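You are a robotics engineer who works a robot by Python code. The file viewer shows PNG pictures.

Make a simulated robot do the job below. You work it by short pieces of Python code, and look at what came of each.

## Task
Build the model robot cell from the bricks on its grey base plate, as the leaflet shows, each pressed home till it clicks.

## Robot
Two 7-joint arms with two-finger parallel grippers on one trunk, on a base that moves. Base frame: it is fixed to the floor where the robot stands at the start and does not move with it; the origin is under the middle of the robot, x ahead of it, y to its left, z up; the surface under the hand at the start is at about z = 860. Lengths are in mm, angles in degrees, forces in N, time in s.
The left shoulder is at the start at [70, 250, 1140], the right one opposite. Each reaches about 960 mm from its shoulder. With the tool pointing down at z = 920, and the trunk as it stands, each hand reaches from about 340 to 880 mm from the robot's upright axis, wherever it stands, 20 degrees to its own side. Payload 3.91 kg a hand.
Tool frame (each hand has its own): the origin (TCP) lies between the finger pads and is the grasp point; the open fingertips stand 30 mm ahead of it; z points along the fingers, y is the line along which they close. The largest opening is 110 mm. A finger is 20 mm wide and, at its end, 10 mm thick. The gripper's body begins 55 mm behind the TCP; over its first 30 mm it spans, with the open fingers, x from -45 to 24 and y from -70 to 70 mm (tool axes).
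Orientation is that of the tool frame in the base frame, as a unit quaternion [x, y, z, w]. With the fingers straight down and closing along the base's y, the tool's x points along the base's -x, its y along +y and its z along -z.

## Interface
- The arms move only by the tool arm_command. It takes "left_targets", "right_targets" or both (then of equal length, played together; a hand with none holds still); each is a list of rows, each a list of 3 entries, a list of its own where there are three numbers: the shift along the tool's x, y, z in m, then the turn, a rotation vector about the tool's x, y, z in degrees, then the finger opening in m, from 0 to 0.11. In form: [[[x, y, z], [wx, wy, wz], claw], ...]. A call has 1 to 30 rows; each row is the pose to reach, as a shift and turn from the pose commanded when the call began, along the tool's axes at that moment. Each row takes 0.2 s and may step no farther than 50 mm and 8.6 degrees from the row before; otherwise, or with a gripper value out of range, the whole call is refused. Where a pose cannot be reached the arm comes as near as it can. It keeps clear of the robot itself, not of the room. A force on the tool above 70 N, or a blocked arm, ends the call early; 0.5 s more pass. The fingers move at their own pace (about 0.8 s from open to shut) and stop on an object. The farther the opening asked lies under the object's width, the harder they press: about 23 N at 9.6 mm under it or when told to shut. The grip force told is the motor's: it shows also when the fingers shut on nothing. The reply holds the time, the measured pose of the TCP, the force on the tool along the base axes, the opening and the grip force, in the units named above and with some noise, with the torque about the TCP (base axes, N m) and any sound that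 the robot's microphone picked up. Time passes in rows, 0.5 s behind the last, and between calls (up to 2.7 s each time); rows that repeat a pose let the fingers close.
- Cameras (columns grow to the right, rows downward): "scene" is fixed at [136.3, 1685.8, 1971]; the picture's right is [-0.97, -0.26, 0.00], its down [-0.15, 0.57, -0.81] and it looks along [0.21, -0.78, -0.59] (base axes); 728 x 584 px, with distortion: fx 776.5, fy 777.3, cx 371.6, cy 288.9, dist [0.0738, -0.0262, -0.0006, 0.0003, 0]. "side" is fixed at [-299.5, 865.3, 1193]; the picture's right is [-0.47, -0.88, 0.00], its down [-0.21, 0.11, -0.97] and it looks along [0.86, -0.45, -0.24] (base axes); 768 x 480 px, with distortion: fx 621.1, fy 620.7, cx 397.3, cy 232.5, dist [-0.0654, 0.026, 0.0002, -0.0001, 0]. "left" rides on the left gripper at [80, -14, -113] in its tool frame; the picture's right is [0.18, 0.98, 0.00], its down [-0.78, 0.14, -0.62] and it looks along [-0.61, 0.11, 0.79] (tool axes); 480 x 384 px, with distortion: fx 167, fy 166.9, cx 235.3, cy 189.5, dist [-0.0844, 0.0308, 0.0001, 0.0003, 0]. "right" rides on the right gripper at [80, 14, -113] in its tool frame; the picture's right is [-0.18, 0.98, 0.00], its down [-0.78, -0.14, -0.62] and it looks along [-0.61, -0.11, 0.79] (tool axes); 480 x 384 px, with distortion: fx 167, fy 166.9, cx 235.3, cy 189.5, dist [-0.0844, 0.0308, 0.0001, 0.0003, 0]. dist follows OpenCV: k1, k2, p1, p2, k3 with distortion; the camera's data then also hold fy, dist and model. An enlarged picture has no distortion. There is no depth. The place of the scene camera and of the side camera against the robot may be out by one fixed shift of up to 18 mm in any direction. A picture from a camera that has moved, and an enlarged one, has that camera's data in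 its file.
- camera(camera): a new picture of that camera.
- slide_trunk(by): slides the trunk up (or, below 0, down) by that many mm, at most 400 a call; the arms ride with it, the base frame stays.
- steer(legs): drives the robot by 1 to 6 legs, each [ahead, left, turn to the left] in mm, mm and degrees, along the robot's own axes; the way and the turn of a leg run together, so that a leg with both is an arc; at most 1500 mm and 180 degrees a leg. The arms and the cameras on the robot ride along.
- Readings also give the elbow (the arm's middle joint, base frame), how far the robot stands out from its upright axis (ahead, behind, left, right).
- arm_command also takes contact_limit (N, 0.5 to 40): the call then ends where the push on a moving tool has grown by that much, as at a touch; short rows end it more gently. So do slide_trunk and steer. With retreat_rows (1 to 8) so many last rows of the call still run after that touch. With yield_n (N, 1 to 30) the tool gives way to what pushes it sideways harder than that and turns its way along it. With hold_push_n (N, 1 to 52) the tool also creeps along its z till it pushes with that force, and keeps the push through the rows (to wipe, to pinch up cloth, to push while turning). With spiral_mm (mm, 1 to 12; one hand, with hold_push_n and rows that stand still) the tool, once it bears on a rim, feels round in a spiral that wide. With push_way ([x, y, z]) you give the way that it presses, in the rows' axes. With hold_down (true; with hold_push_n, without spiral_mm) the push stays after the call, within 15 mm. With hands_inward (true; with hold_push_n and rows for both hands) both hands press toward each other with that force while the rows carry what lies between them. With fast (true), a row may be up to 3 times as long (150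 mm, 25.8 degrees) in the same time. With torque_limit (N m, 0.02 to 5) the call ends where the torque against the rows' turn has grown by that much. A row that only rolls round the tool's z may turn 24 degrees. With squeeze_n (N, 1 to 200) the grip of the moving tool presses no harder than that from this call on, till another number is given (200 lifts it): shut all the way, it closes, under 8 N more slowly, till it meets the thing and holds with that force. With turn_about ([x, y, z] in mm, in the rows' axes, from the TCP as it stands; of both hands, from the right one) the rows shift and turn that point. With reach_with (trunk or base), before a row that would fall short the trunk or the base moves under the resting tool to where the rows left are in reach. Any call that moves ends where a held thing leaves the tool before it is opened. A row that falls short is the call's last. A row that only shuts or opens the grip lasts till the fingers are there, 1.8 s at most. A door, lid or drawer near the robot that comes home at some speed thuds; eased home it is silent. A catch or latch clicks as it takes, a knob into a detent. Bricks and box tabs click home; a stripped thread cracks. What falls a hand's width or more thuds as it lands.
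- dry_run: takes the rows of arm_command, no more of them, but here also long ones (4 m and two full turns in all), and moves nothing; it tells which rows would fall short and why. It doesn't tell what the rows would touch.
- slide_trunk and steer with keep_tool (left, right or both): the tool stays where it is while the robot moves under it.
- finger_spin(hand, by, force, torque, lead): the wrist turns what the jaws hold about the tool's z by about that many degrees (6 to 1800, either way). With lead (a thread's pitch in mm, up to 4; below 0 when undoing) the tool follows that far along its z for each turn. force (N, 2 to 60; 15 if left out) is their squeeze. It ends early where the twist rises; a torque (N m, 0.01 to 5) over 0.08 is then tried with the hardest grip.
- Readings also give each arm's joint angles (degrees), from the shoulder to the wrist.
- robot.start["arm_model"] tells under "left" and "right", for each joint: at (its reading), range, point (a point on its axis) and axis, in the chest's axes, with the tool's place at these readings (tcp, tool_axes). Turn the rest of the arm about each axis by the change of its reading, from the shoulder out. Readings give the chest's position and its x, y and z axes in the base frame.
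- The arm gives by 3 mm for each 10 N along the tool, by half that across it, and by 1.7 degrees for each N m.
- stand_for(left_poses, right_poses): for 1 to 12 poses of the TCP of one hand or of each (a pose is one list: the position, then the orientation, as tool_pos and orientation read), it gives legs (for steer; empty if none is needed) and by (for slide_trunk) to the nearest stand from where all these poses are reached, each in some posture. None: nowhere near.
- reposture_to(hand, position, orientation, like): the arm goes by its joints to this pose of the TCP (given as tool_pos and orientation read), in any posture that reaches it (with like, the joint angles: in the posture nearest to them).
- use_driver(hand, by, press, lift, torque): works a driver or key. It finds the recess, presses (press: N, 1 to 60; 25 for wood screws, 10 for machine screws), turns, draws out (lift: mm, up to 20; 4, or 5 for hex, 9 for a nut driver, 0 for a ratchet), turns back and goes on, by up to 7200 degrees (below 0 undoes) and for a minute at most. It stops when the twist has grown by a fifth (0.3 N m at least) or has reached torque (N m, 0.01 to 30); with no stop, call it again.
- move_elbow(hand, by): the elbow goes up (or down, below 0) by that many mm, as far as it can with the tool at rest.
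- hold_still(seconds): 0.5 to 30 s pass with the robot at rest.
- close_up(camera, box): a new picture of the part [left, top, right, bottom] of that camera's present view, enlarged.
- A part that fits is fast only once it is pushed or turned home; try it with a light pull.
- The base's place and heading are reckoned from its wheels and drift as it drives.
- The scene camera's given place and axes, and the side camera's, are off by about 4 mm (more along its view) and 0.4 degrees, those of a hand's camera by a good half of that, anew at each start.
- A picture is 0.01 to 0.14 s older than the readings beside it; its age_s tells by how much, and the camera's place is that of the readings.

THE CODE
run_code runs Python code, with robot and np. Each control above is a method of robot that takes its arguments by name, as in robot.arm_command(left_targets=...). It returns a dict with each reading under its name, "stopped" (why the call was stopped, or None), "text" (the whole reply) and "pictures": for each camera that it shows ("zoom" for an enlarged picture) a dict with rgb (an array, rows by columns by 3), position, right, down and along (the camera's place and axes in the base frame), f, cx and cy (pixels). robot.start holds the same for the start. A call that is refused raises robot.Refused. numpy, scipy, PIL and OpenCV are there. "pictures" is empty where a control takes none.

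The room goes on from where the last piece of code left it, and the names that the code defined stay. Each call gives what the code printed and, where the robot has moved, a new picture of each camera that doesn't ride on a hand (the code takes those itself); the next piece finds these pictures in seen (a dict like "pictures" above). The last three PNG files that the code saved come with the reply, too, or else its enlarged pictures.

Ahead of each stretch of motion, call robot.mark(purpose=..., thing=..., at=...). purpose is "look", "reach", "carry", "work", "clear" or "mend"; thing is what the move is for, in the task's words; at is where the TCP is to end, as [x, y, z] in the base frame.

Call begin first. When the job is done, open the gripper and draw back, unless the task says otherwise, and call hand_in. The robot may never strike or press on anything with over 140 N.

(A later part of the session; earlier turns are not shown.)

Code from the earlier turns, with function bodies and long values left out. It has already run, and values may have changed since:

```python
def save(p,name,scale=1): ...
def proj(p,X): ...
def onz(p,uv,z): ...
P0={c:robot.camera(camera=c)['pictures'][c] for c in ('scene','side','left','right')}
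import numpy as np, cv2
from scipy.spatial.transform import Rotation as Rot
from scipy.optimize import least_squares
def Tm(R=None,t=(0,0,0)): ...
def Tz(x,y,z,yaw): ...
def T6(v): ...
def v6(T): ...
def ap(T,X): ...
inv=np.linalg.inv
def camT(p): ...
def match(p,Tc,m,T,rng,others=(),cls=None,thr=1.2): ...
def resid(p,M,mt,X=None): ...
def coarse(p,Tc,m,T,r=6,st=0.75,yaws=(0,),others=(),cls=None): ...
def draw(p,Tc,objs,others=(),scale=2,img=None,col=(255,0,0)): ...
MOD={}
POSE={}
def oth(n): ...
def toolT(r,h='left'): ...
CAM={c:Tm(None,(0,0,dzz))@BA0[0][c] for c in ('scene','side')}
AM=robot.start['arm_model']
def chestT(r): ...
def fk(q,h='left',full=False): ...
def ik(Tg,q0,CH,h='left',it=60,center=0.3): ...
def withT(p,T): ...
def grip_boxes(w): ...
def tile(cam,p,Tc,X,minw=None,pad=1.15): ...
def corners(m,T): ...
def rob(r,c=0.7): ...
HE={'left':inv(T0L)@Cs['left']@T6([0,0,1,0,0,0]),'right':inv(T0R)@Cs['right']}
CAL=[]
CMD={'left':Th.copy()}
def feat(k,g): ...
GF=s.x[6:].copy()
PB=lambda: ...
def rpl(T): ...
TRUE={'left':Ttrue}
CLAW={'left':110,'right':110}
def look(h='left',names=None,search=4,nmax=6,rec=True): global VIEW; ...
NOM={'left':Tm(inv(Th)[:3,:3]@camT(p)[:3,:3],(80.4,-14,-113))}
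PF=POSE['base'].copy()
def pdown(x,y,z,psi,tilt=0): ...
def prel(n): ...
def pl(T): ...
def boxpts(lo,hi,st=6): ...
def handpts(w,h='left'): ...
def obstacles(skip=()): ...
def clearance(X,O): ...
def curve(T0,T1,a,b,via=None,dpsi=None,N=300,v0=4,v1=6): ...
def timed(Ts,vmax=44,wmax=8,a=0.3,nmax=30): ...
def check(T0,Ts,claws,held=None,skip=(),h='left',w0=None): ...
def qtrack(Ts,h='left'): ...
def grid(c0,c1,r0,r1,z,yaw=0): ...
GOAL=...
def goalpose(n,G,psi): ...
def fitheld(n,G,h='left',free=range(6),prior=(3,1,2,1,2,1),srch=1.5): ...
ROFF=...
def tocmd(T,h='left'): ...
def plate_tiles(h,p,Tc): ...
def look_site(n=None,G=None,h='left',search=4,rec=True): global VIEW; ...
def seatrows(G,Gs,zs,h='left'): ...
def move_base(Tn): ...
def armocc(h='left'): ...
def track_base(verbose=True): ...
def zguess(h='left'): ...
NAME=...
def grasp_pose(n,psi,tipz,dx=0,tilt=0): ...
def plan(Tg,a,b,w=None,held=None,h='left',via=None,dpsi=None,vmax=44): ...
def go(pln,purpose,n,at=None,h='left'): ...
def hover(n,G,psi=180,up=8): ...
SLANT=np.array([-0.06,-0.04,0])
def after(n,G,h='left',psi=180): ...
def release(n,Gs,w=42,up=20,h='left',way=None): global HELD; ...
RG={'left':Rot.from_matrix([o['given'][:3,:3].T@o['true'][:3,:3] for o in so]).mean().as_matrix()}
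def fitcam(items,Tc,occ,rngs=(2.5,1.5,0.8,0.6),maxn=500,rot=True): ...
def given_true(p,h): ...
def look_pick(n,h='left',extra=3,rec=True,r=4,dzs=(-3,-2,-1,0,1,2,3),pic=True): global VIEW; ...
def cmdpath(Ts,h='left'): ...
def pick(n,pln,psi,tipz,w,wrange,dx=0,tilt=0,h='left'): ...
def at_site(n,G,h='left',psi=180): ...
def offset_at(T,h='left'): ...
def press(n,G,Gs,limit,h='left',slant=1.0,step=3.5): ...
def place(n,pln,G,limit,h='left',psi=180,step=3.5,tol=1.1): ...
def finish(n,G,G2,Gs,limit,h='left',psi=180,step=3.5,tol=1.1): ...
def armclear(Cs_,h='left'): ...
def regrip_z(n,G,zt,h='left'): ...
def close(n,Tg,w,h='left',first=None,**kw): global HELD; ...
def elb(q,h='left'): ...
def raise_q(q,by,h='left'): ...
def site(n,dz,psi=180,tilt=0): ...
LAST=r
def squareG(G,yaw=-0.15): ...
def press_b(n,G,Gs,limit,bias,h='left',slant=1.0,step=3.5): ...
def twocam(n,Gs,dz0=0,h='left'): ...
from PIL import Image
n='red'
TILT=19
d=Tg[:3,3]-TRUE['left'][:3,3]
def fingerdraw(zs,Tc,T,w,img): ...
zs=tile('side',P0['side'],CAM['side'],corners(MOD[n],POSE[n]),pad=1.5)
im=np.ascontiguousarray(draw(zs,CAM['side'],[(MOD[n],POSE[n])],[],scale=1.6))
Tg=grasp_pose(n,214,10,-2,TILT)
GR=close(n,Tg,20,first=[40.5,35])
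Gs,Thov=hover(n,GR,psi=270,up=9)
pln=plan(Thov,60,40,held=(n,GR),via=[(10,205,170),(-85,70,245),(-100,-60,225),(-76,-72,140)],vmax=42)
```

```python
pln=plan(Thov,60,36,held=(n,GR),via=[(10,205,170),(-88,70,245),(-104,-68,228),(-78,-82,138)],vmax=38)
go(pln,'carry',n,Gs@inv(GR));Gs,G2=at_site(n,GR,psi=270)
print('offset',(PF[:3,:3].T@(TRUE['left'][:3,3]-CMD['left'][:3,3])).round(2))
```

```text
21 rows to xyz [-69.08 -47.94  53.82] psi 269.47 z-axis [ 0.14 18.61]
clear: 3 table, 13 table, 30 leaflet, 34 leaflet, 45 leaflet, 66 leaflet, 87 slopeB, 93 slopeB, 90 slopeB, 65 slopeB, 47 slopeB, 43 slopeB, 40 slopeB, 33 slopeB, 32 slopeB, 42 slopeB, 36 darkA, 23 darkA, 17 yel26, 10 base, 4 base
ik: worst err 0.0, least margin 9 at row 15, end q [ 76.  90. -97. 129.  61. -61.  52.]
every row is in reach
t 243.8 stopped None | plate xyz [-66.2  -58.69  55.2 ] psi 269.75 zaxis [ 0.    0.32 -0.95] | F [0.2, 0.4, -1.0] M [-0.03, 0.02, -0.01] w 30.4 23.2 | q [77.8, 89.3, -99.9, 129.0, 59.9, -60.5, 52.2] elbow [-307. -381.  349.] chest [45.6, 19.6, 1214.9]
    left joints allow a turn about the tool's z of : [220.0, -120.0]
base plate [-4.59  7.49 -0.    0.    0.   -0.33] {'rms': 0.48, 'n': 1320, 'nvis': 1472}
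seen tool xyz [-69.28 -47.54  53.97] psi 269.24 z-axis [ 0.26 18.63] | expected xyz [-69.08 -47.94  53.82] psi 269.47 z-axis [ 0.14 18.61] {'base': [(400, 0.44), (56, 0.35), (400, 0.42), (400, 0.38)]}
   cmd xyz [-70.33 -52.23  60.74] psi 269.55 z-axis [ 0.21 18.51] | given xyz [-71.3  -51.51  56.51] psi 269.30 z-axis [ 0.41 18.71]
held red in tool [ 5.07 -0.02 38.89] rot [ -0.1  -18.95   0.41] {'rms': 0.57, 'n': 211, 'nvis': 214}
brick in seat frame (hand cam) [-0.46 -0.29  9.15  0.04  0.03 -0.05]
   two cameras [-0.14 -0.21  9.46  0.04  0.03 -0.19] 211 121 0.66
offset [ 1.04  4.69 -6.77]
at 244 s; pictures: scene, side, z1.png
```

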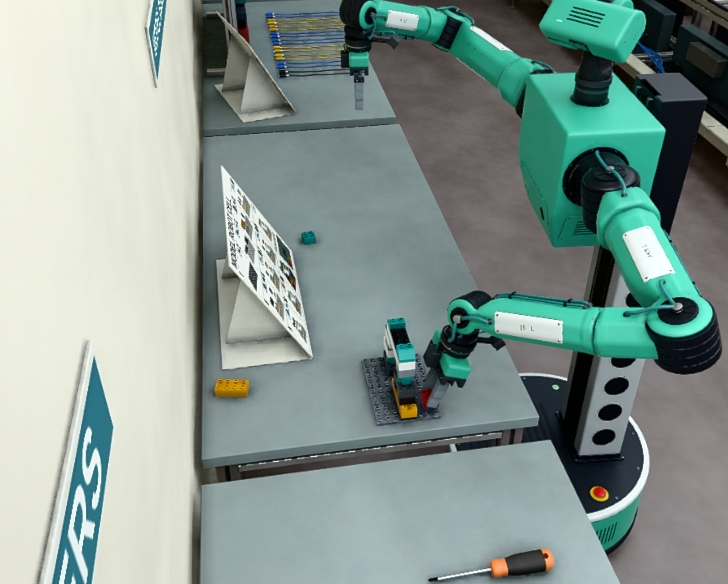

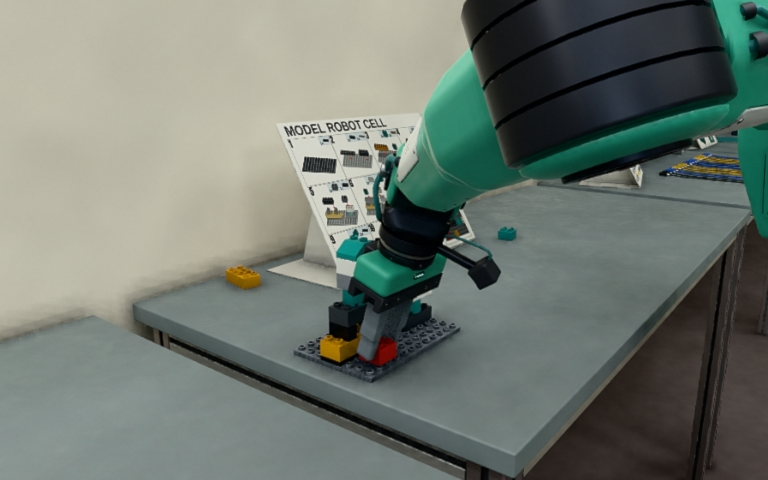

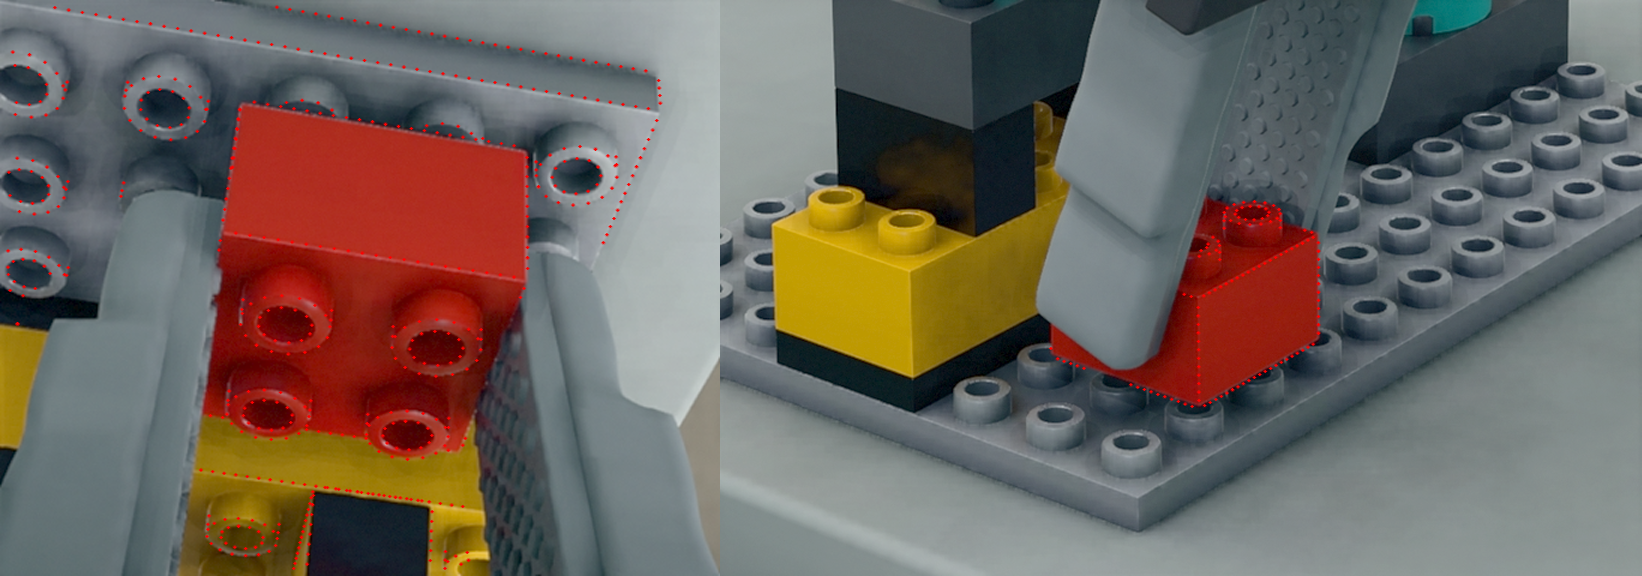

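```python
SL0=SLANT.copy();SLANT=np.array([-0.02,0.03,0.])
Gs,GR=finish(n,GR,G2,Gs,21,psi=270)
```

```text
t 246.4 stopped stopped in row 10 (left hand): the force on the tool changed by as much as was asked; the commanded pose now lies on the row's line, as far along as the tool got | plate xyz [-66.43 -57.17  44.8 ] psi 270.31 zaxis [-0.    0.32 -0.95] | F [0.1, 1.2, 1.2] M [0.08, -0.07, 0.08] w 30.4 22.6 | q [76.3, 88.7, -100.0, 128.6, 58.1, -59.6, 53.8] elbow [-309. -377.  346.] chest [45.7, 19.6, 1214.6]
    left joints allow a turn about the tool's z of : [220.0, -110.0]
    heard : click
    stopped in row 10 (left hand) : the force on the tool changed by as much as was asked; the commanded pose now lies on the row's line, as far along as the tool got
base plate [-4.92  7.95 -0.    0.    0.   -0.31] {'rms': 0.48, 'n': 1099, 'nvis': 1214}
brick in seat frame (side cam) [ 0.   -0.   -0.01 -0.4  -1.63  0.  ] {'rms': 0.52, 'n': 110, 'nvis': 116}
seen tool xyz [-69.26 -46.99  43.93] psi 269.66 z-axis [-0.05 18.77] | expected xyz [-69.05 -47.91  44.63] psi 269.43 z-axis [ 0.2  18.63] {'base': [(400, 0.52), (57, 0.42), (400, 0.41), (400, 0.4)]}
   cmd xyz [-70.09 -52.6   51.2 ] psi 269.75 z-axis [ 0.15 18.51] | given xyz [-72.89 -50.19  46.57] psi 269.95 z-axis [-0.03 18.86]
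tool over its seat place [ 0.07  0.48 -0.51]
at 247 s; pictures: scene, side, z2.png
```

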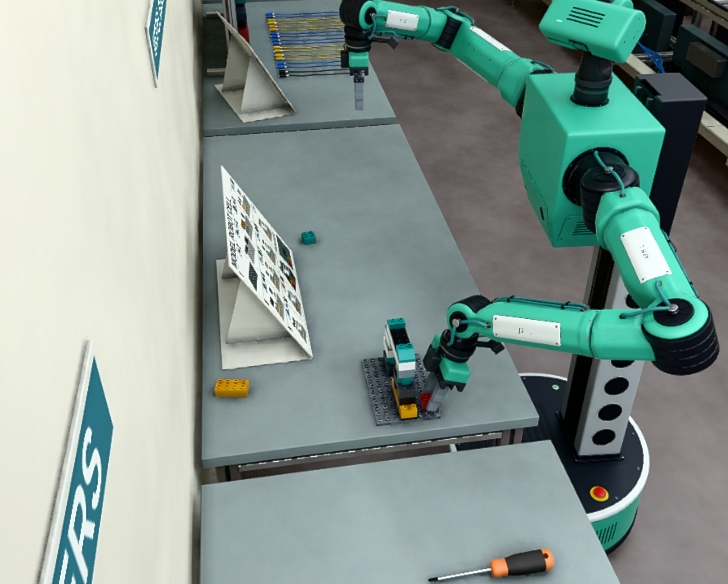

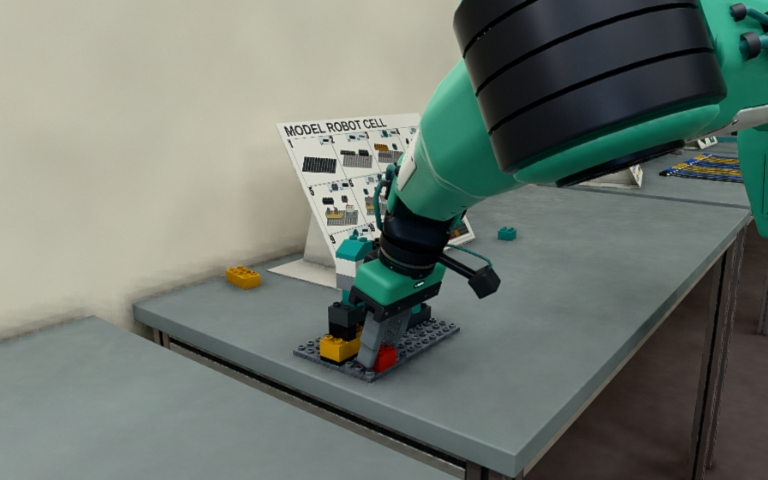

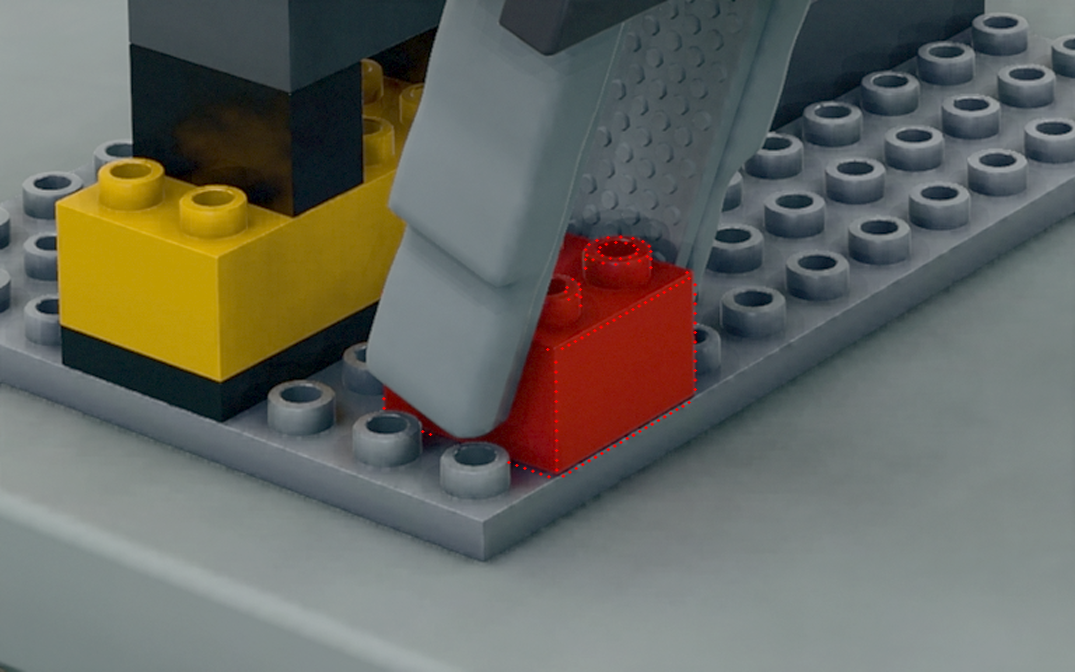

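```python
zs=tile('side',P0['side'],CAM['side'],corners(MOD[n],Gs),pad=1.2)
a=zs['rgb'];print(a.shape,zs['f'])
uv=proj(withT(zs,CAM['side']),ap(Gs,np.array([[16,0,5.]])))[0].astype(int)
c=a[max(0,uv[1]-110):uv[1]+90,max(0,uv[0]-160):uv[0]+130]
Image.fromarray(c).resize((c.shape[1]*4,c.shape[0]*4),Image.BICUBIC).save('z1.png')
Tc,p,_=VIEW;z=tile('left',p,Tc,corners(MOD[n],Gs),pad=1.1)
Image.fromarray(z['rgb']).resize((960,768),Image.BICUBIC).save('z2.png')
```

```text
(480, 768, 3) 3688.1
at 247 s; pictures: z1.png, z2.png
```

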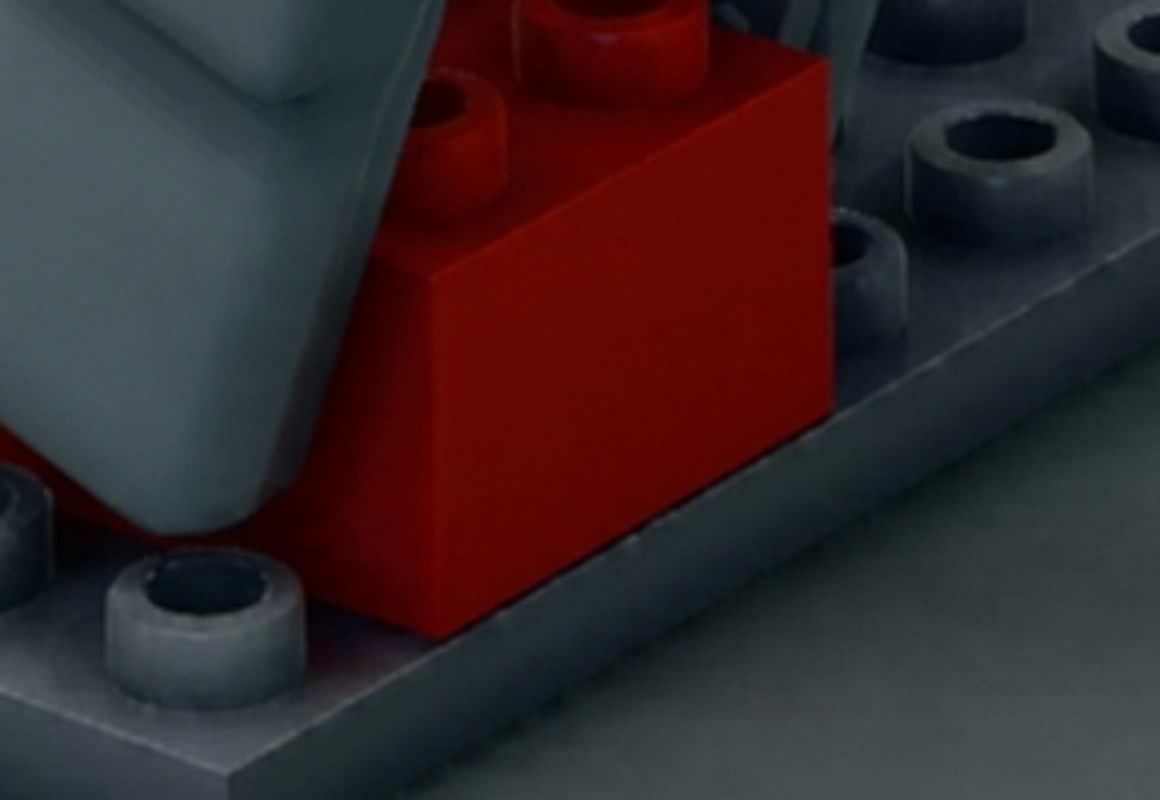

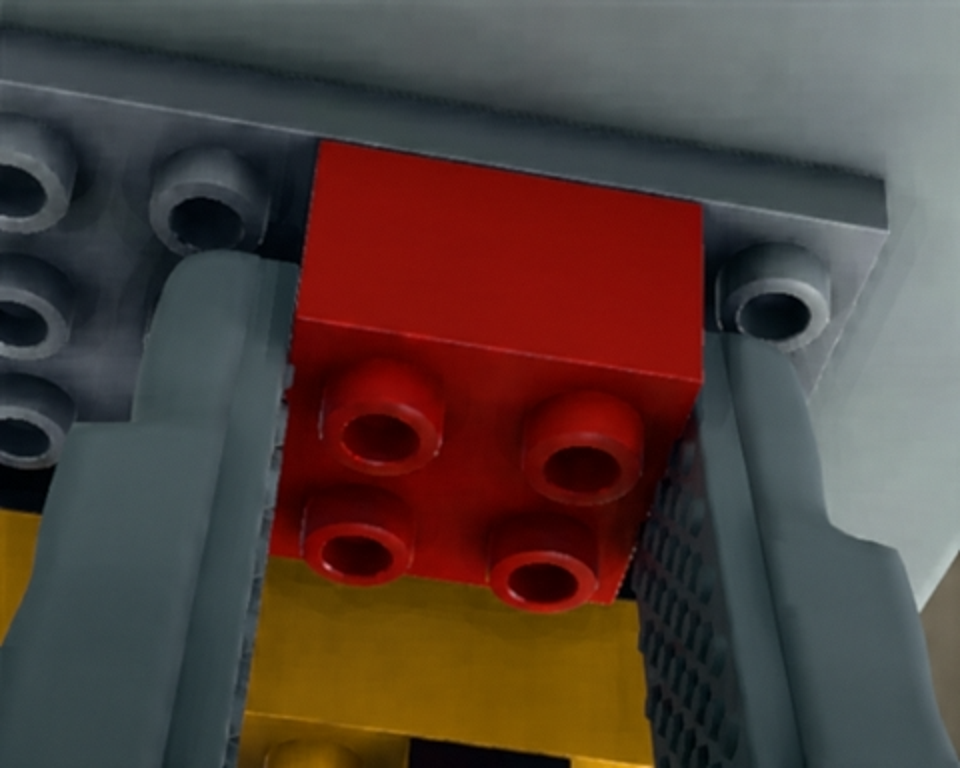

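```python
release(n,Gs,w=44,up=28,way=-TRUE['left'][:3,2])
zs=tile('side',P0['side'],CAM['side'],corners(MOD[n],Gs),pad=1.2)
a=zs['rgb'];uv=proj(withT(zs,CAM['side']),ap(Gs,np.array([[16,0,5.]])))[0].astype(int)
c=a[max(0,uv[1]-110):uv[1]+90,max(0,uv[0]-160):uv[0]+130]
Image.fromarray(c).resize((c.shape[1]*4,c.shape[0]*4),Image.BICUBIC).save('z1.png')
```

```text
t 248.1 stopped None | plate xyz [-65.76 -69.    70.6 ] psi 270.29 zaxis [-0.    0.32 -0.95] | F [0.2, 0.2, -0.3] M [0.0, -0.01, -0.01] w 44.4 0.0 | q [77.7, 91.1, -97.5, 131.4, 61.1, -62.7, 52.3] elbow [-308. -393.  357.] chest [45.5, 19.5, 1214.9]
    left joints allow a turn about the tool's z of : [220.0, -120.0]
base plate [-4.83  7.53 -0.    0.    0.   -0.28] {'rms': 0.47, 'n': 1337, 'nvis': 1481}
seen tool xyz [-69.02 -56.89  70.04] psi 269.70 z-axis [-0.   18.81] | expected xyz [-69.02 -57.09  70.6 ] psi 269.66 z-axis [-0.05 18.77] {'base': [(400, 0.5), (189, 0.42), (400, 0.43), (400, 0.4)], 'red': [(275, 0.72)]}
   cmd xyz [-70.07 -61.78  77.36] psi 269.75 z-axis [ 0.15 18.51] | given xyz [-71.44 -59.79  72.73] psi 269.86 z-axis [-0.05 18.83]
offset now [ 1.05  4.89 -7.32] at hover [ 1.04  4.69 -6.77]
red let go, in seat frame [-0.   -0.    0.59  0.55 -0.58 -0.  ] {'rms': 0.45, 'n': 152, 'nvis': 183}
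at 248 s; pictures: scene, side, z2.png, z1.png
```

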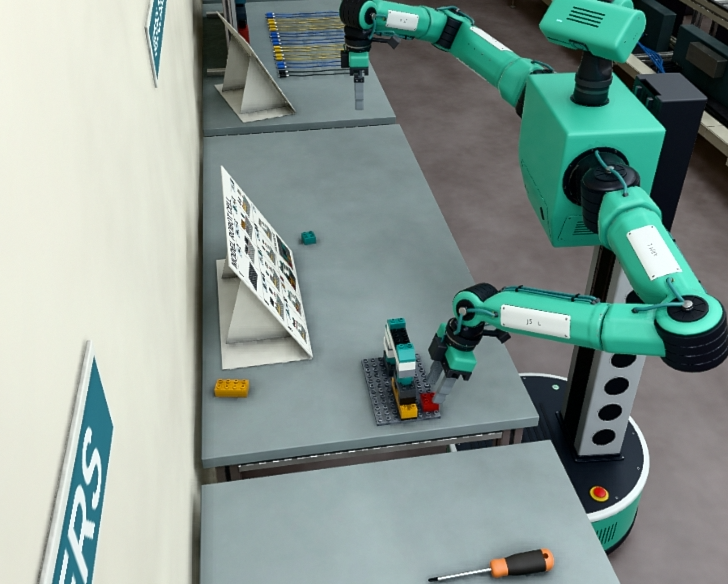

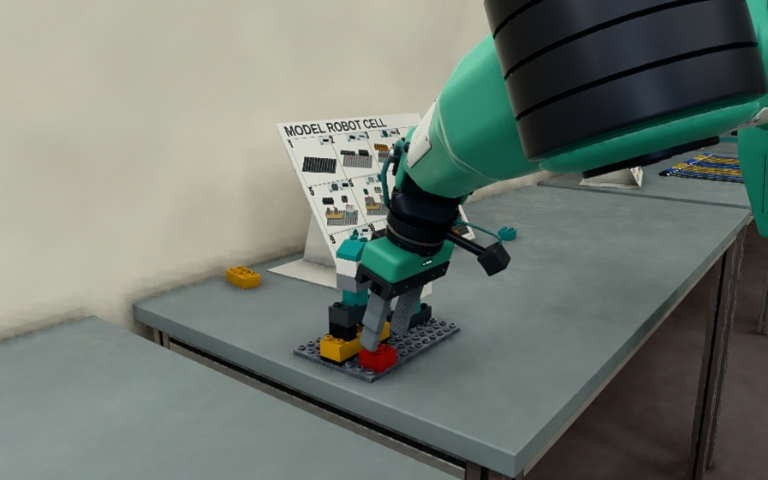

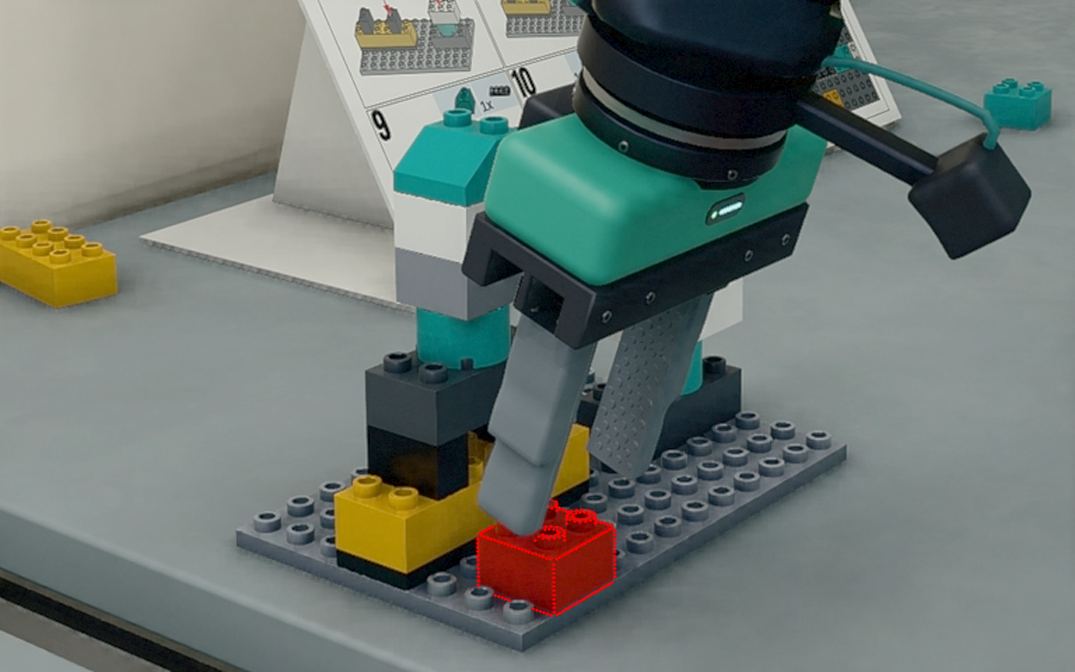

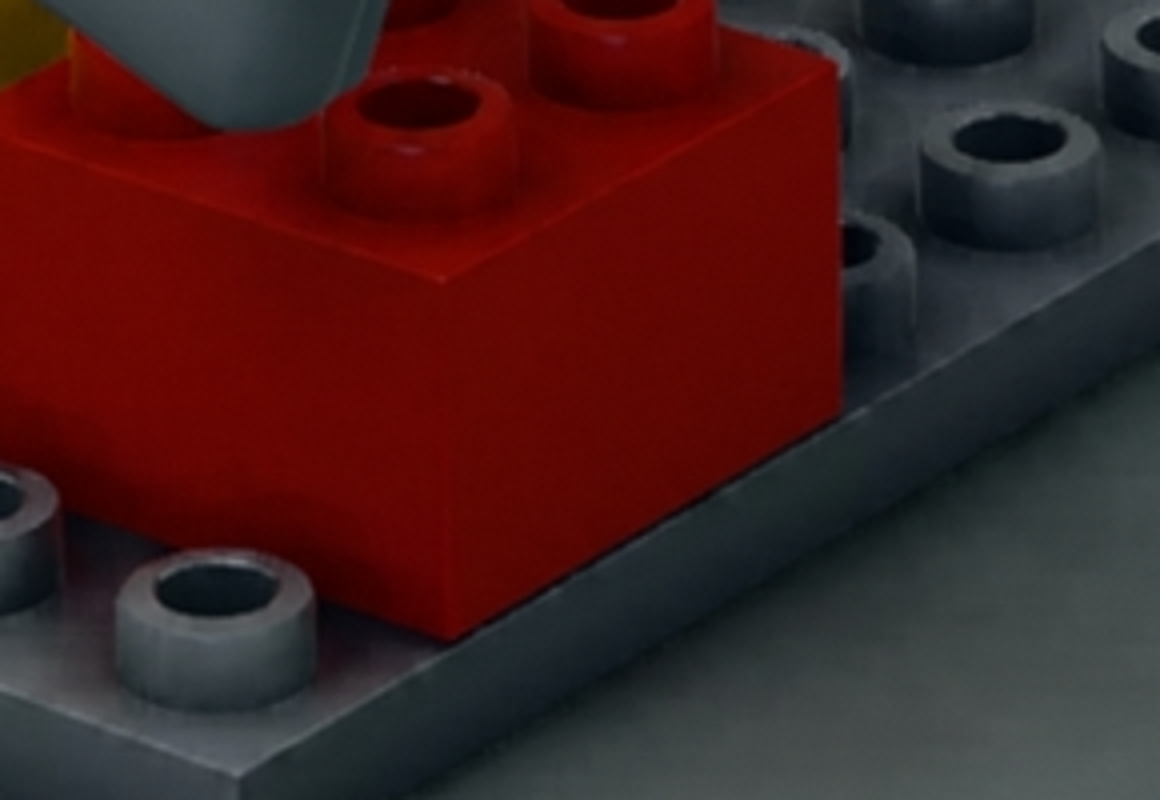

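```python
def seatcheck(n,h='left',usehand=True):
    T=POSE['base']@GOAL[n];T=POSE[n];so=oth(n)+armocc(h)
    zs=tile('side',P0['side'],CAM['side'],corners(MOD[n],T),pad=1.2);V=[(zs,CAM['side'],so)]
    if usehand:
        Tc,p,_=VIEW;V.append((tile(h,p,Tc,corners(MOD[n],T),pad=1.2),Tc,oth(n)+[(b,TRUE[h]) for b in grip_boxes(LAST[h+'_grip_width']+1.6)]))
    for rg in(0.8,0.6,0.5):
        ms=[match(z,C_,MOD[n],T,rg,o) for z,C_,o in V];mk=lambda x:T@T6(x)
        s=least_squares(lambda x:rob(np.concatenate([resid(z,inv(C_)@mk(x),m) for (z,C_,o),m in zip(V,ms)])),np.zeros(6));T=mk(s.x)
    print(n,v6(inv(POSE[n])@T).round(2),[len(m['X']) for m in ms])
seatcheck('red')
print(GF)
print([ (c['cam']) for c in CAL], CLAW, CMD.keys(), LAST['right_grip_width'])
```

```text
red [-0.12  0.14  0.25  0.32 -0.    0.03] [171, 276]
[ 22.78  46.09  25.31 -64.45   9.68   1.08]
['left', 'right', 'right', 'left'] {'left': 44, 'right': 110} dict_keys(['left']) 110.3
at 248 s; pictures: 1159_zoom.png, 1160_zoom.png
```

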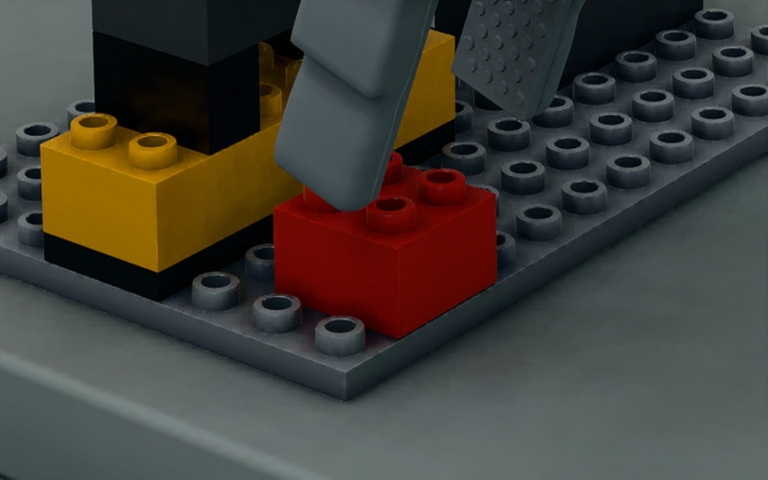

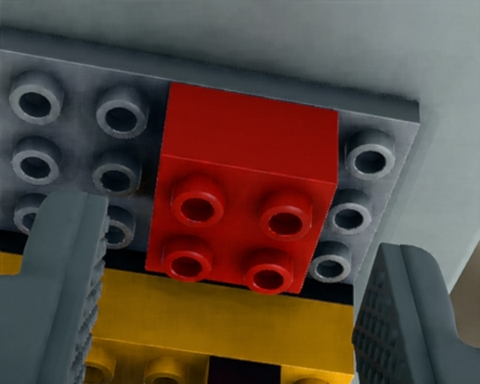

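```python
Mm=np.diag([1,-1,1.]);NOM['right']=Tm(Mm@NOM['left'][:3,:3]@np.diag([-1,1,1.]),Mm@NOM['left'][:3,3])
h='right';pr=robot.camera(camera='right')['pictures']['right']
Gv=camT(pr)@inv(NOM[h]);print('given',pl(Gv));print('read ',pl(toolT(LAST,h)));print('fk   ',pl(chestT(LAST)@fk(LAST['right_joint angles'],h)))
print('HE vs NOM',[v6(inv(NOM[k])@HE[k]).round(2) for k in HE])
for c in CAL: print(c['cam'],pl(c['given']@inv(NOM[c['cam']])),'|',pl(c['seen']@inv(HE[c['cam']])))
ims=[]
keys=[('s',0),('s',1),('s',2),('s',3),('f',1,1),('f',1,-1),('f',-1,1),('f',-1,-1)]
for k in keys:
    X=np.array([feat(k,GF)],float);z=tile('right',pr,HE[h],X,minw=60);uv=proj(withT(z,HE[h]),X)[0]
    a=np.ascontiguousarray(z['rgb']).copy();a=(255*(a/255.)**0.6).astype(np.uint8);cv2.drawMarker(a,tuple(int(round(v)) for v in uv),(255,0,0),cv2.MARKER_CROSS,14,1)
    x0=int(np.clip(uv[0]-120,0,240));y0=int(np.clip(uv[1]-120,0,144));ims.append(a[y0:y0+240,x0:x0+240])
save(np.vstack([np.hstack(ims[:4]),np.hstack(ims[4:])]),'z1.png')
Tc=Gv@HE[h];z=tile('right',pr,Tc,ap(PF,np.array([[595,305,10.]])),minw=80)
Image.fromarray(z['rgb']).resize((960,768),Image.BICUBIC).save('z2.png');zy=z
```

```text
given xyz [741.82 -30.39 347.32] psi 262.25 z-axis [0.14 0.04]
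read  xyz [743.96 -31.62 347.6 ] psi 262.06 z-axis [ 0.19 -0.17]
fk    xyz [743.37 -35.66 348.47] psi 262.19 z-axis [ 0.06 -0.04]
HE vs NOM [array([ 0.32, -0.59, -7.59,  0.08, -0.05, -0.04]), array([ 1.87, -0.83,  6.57, -0.12, -0.08,  0.27])]
left xyz [-126.72  -74.06  369.26] psi 265.30 z-axis [0.23 0.06] | xyz [-124.75  -70.66  369.51] psi 265.14 z-axis [-0.04 -0.15]
right xyz [296.54 -92.48 368.89] psi 265.38 z-axis [0.08 0.05] | xyz [297.9  -97.36 370.66] psi 265.22 z-axis [0.02 0.02]
right xyz [741.95 -30.52 349.35] psi 262.26 z-axis [0.1  0.08] | xyz [745.35 -36.2  351.2 ] psi 262.13 z-axis [ 0.09 -0.05]
left xyz [293.03  67.26 114.8 ] psi 221.33 z-axis [0. 0.] | xyz [297.49  69.56 113.13] psi 221.29 z-axis [-0.09  0.05]
at 248 s; pictures: z1.png, z2.png
```

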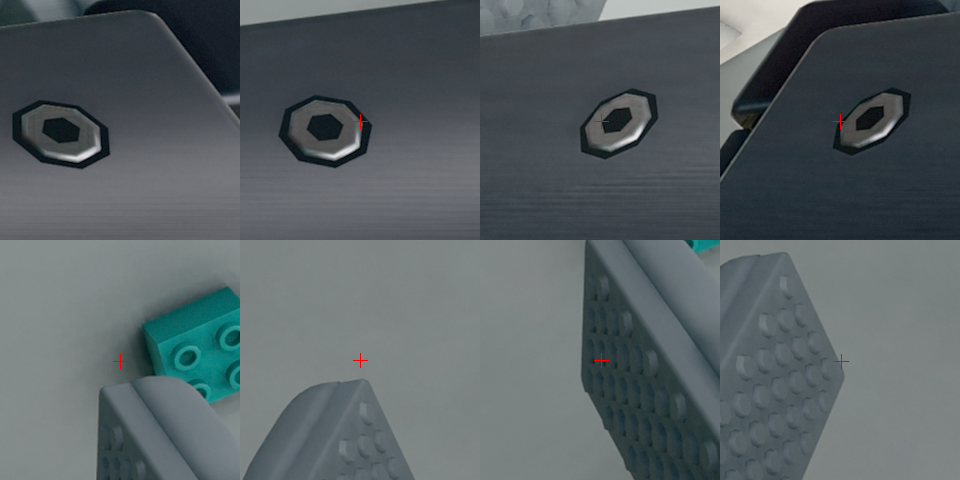

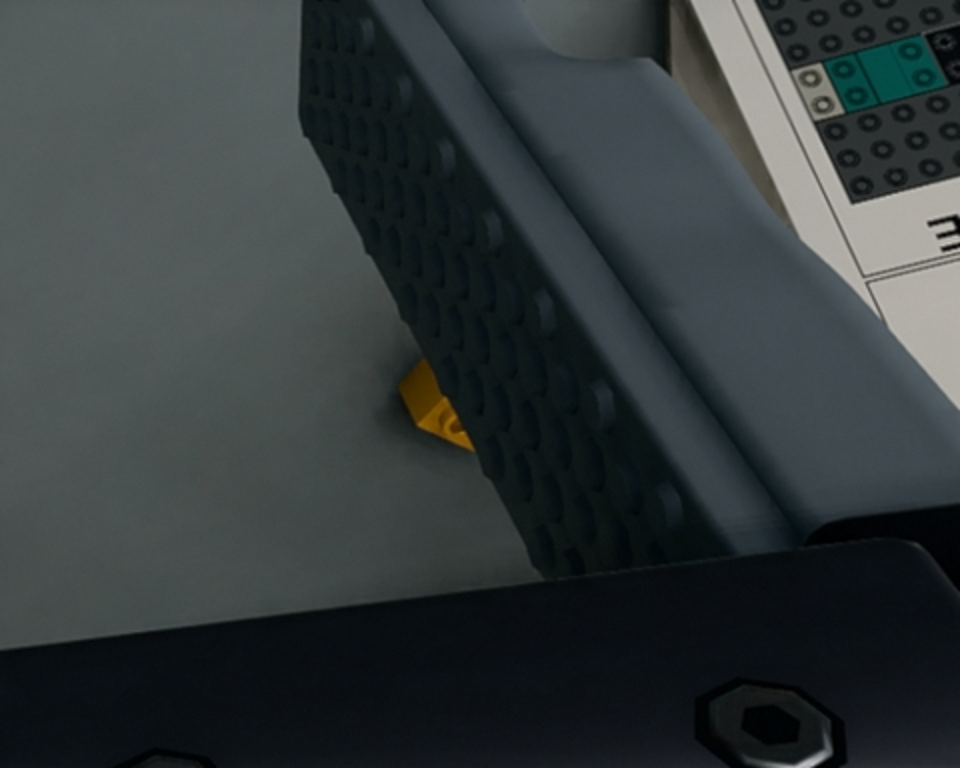

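```python
def feat2(k,w):
    X=list(feat(k,GF))
    if k[0]=='f': X[1]=k[2]*(w/2+GF[5])
    return np.array([X],float)
def featsheet(h,w,fn,HEh=None):
    HEh=HE[h] if HEh is None else HEh
    p=robot.camera(camera=h)['pictures'][h];ims=[];out={}
    for k in keys:
        X=feat2(k,w);z=tile(h,p,HEh,X,minw=80);uv=proj(withT(z,HEh),X)[0]
        x0=int(np.clip(uv[0]-60,0,360));y0=int(np.clip(uv[1]-60,0,264));a=z['rgb'][y0:y0+120,x0:x0+120]
        a=(255*(a/max(a.max(),1))**0.7).astype(np.uint8);a=cv2.resize(a,None,fx=3,fy=3,interpolation=cv2.INTER_CUBIC)
        c=(uv-[x0,y0]+.5)*3-.5;cv2.drawMarker(a,tuple(int(round(v)) for v in c),(255,0,0),cv2.MARKER_CROSS,16,1);ims.append(a);out[k]=(z,x0,y0,c)
    save(np.vstack([np.hstack(ims[:4]),np.hstack(ims[4:])]),fn);return out
FL=featsheet('left',LAST['left_grip_width'],'z1.png');FR=featsheet('right',110.0,'z2.png')
print({k:v[3].round(0) for k,v in FR.items()})
```

```text
{('s', 0): array([182., 182.]), ('s', 1): array([184., 184.]), ('s', 2): array([184., 184.]), ('s', 3): array([183., 181.]), ('f', 1, 1): array([182., 184.]), ('f', 1, -1): array([182., 182.]), ('f', -1, 1): array([183., 182.]), ('f', -1, -1): array([184., 184.])}
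at 248 s; pictures: z1.png, z2.png
```

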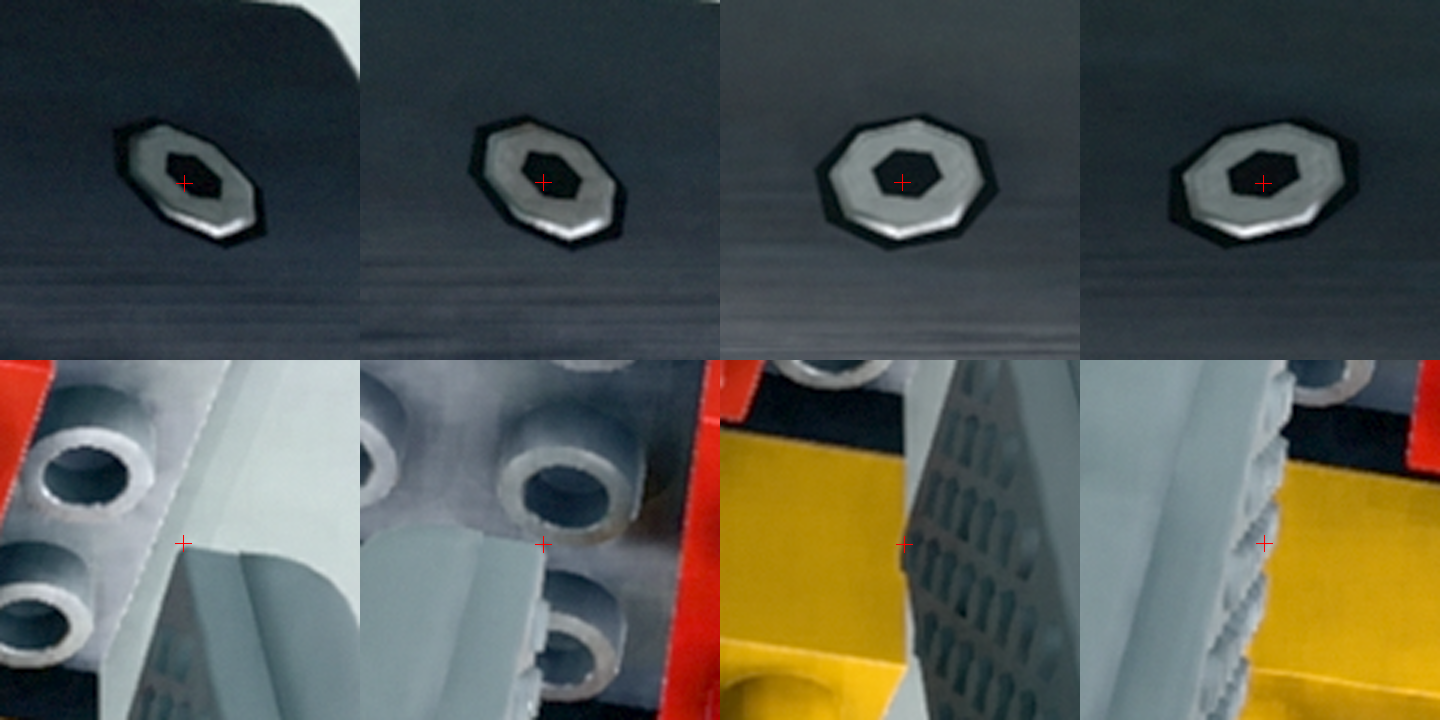

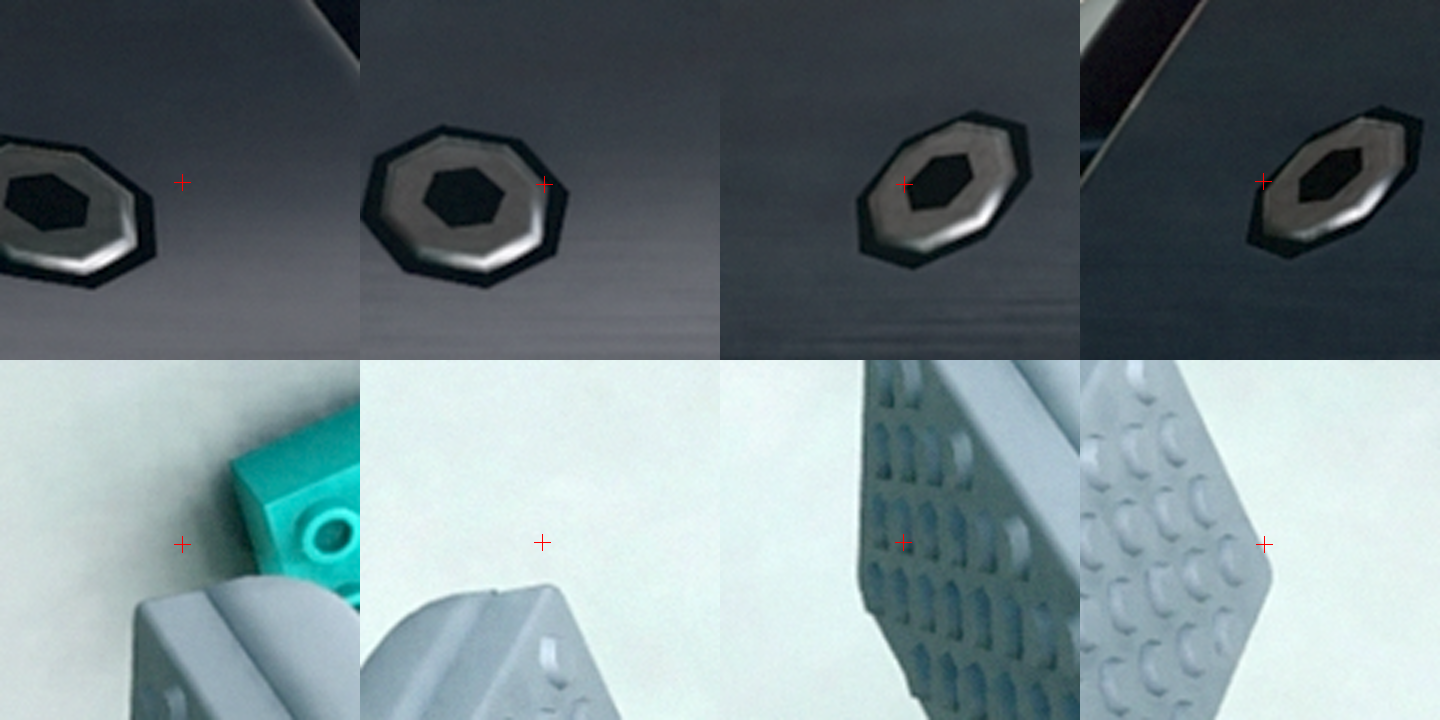

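```python
meas=dict(zip(keys,[(45.5,211.5),(105,207),(224,189.5),(255.5,182),(136,243),(192,223),(138,225),(195,215)]))
def resR(x,wp=1):
    H=NOM['right']@T6(x);r=[]
    for k in keys:
        z,x0,y0,c=FR[k];uv=(np.array(meas[k])+.5)/3-.5+[x0,y0]
        r+=list(proj(withT(z,H),feat2(k,110.0))[0]-uv)
    return np.r_[r,x[3:]/0.25*wp]
s=least_squares(resR,np.zeros(6));print(s.x.round(2),s.fun.round(1));HEr=NOM['right']@T6(s.x);print(HEr)
FR2=featsheet('right',110.0,'z2.png',HEr)
```

```text
[ 2.26 -1.99  2.36  0.09  0.09  0.16] [-0.1  0.1 -0.1 -0.2 -0.1  0.1  0.2  0.1  0.1 -0.6  0.8 -0.3  0.6  0.7 -1.3  0.1  0.4  0.4  0.6]
[[  -0.18   -0.78   -0.6    80.12]
 [   0.98   -0.14   -0.11   16.24]
 [  -0.     -0.61    0.79 -109.91]
 [   0.      0.      0.      1.  ]]
at 248 s; pictures: z2.png
```

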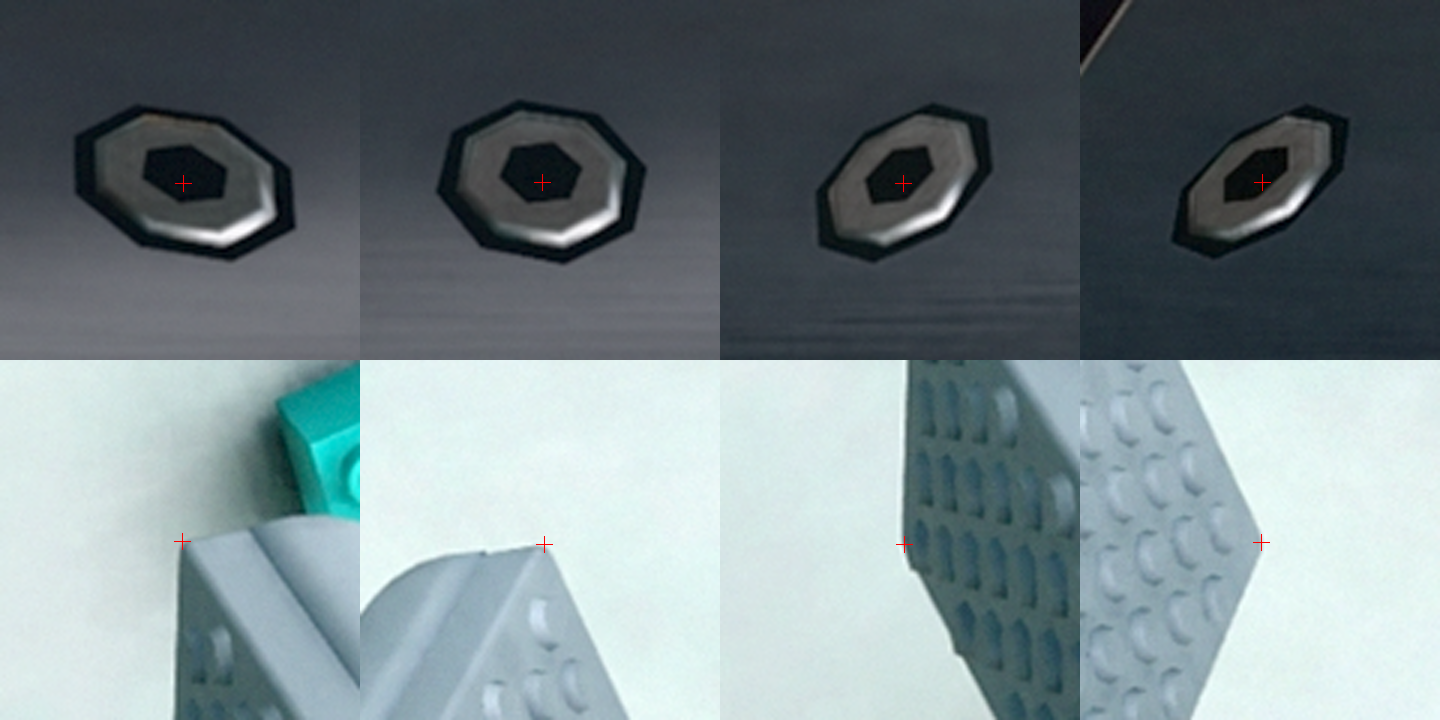

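```python
HE['right']=HEr;h='right'
for c in CAL:
    if c['cam']=='right':
        g=c['given']@inv(NOM[h]);t=c['seen']@inv(HEr);print(pl(g),'|',pl(t),(PF[:3,:3].T@(t[:3,3]-g[:3,3])).round(2),Rot.from_matrix(g[:3,:3].T@t[:3,:3]).as_rotvec(degrees=True).round(2))
c=[c for c in CAL if c['cam']=='right'][-1];g=c['given']@inv(NOM[h]);t=c['seen']@inv(HEr)
RG[h]=g[:3,:3].T@t[:3,:3];ROFF[h]=RG[h].copy()
pr=robot.camera(camera=h)['pictures'][h];Gv=camT(pr)@inv(NOM[h])
TRUE[h]=Tm(Gv[:3,:3]@RG[h],Gv[:3,3]+t[:3,3]-g[:3,3]);CMD[h]=Gv.copy();Tc=TRUE[h]@HE[h]
z=tile(h,pr,Tc,corners(MOD['tealsq'],POSE['tealsq']),minw=80);occ=[(b,TRUE[h]) for b in grip_boxes(111.6)]
T,_=coarse(z,Tc,MOD['tealsq'],POSE['tealsq'],r=6,st=0.5,others=occ);print('tealsq seen off by',v6(inv(PF)@T)[:3]-v6(inv(PF)@POSE['tealsq'])[:3])
q=withT(zy,Tc);zt=PF[2,3]
P=[ap(inv(PF),onz(q,(np.array(uv)+.5)/2-.5,zt+zz)).ravel() for uv,zz in[((418,427),19.2),((398,388),0),((445,398),19.2),((474,451),19.2),((425,360),0)]]
print(np.array(P));print('edges',[np.degrees(np.arctan2(*(P[a]-P[b])[[1,0]])) for a,b in((2,0),(3,0),(4,1))])
```

```text
xyz [296.54 -92.48 368.89] psi 265.38 z-axis [0.08 0.05] | xyz [299.68 -93.8  368.35] psi 265.03 z-axis [0.14 0.21] [ 3.14 -1.31 -0.54] [ 0.05 -0.16  0.35]
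xyz [741.95 -30.52 349.35] psi 262.26 z-axis [0.1  0.08] | xyz [747.33 -32.74 348.89] psi 261.94 z-axis [0.23 0.13] [ 5.37 -2.22 -0.46] [ 0.12 -0.07  0.32]
tealsq seen off by [ 0.57 -0.41  0.  ]
[[616.52 303.2   19.2 ]
 [616.54 303.67   0.  ]
 [608.16 294.41  19.2 ]
 [601.41 317.98  19.2 ]
 [607.92 295.24   0.  ]]
edges [np.float64(-133.56612990157956), np.float64(135.63757538828975), np.float64(-135.60193431736965)]
at 248 s; pictures: 1199_zoom.png
```

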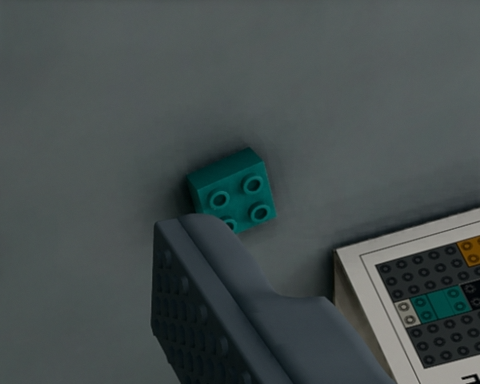

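```python
n='yel22';MOD[n]=dict(k='brick',nx=2,ny=2);POSE[n]=PF@Tz(593.9,303.2,0,315.6);print(NAME.get(n),MOD['red'])
print(np.array(AM['right']['range']).T)
C=chestT(LAST);qr=np.array(LAST['right_joint angles']);print(qr,elb(qr,'right').round(0))
def handpts(w,h='left'):
    P=[]
    for s in(-1,1):
        ys=sorted([s*w/2,s*(w/2+10.5)]);P.append(boxpts((-10,ys[0],6),(10,ys[1],30),5))
        ys=sorted([s*w/2,s*(w/2+15)]);P.append(boxpts((-11,ys[0],-55),(11,ys[1],6),8))
    cy=-14 if h=='left' else 14
    P+=[boxpts((-24,-70,-105),(24,70,-55),6),boxpts((-45,-25,-115),(-24,25,-66),9),boxpts((-42,-42,-240),(42,42,-105),14),boxpts((45,cy-24,-150),(108,cy+24,-98),10)]
    return np.vstack(P)
for name,psi,tilt,psis,dx in(('A',315.6,19,270,-2),('D',135.6,-24,90,2)):
    Tg=Tm(None,pdown(0,0,0,psi)[:3,0]*dx)@pdown(593.9,303.2,10,psi,tilt)@Tm(None,(0,0,-30));G=inv(Tg)@POSE[n]
    Gs_=goalpose(n,G,psis);Ts_=Gs_@inv(G);O=[o for o in obstacles([n]) if o[0] not in('base','table')];X=handpts(44,'right')
    print(name,'pick',clearance(ap(Tg,X),O),'site',clearance(ap(Ts_,X),O))
    q=qr.copy();T0=TRUE['right']
    for T1,a,b in((Tg,0,100),(Ts_,120,120)):
        mm=1e9;me=0
        for T in curve(T0,T1,a+1,b,N=40):
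            q,e,mg=ik(T,q,C,'right',it=12,center=0.02);mm=min(mm,mg);me=max(me,e)
        print('   ',q.round(0),'elbow',elb(q,'right').round(0),'margin %.0f err %.1f'%(mm,me));T0=T1
```

```text
yellow 2x2 brick {'k': 'brick', 'nx': 2, 'ny': 2}
[[ -66.  -23. -147.    2. -164. -115. -172.]
 [ 170.  147.  147.  144.  164.  115.  172.]]
[ 107.9   64.7  -84.6  105.8  -76.3  108.6 -133.2] [ 948. -319.  416.]
A pick (np.float64(4.301443620123556), 'leaflet') site (np.float64(12.44559042658833), 'red')
    [  77.   19.  -83.   39.  -90.   66. -172.] elbow [ 722. -104.  271.] margin 0 err 41.1
    [  70.  -23.  -94.   59. -127.   88.  -90.] elbow [ 435. -117.  236.] margin 0 err 143.5
D pick (np.float64(8.272623156479783), 'leaflet') site (np.float64(11.981349766218642), 'red')
    [ 81.  22. -98.  44. -74.  56. -34.] elbow [ 743. -108.  298.] margin 7 err 0.0
    [  69.  -23.  -94.   62. -133.   89.   92.] elbow [ 434. -120.  226.] margin 0 err 141.7
at 248 s; pictures: none, as the robot has not moved
```

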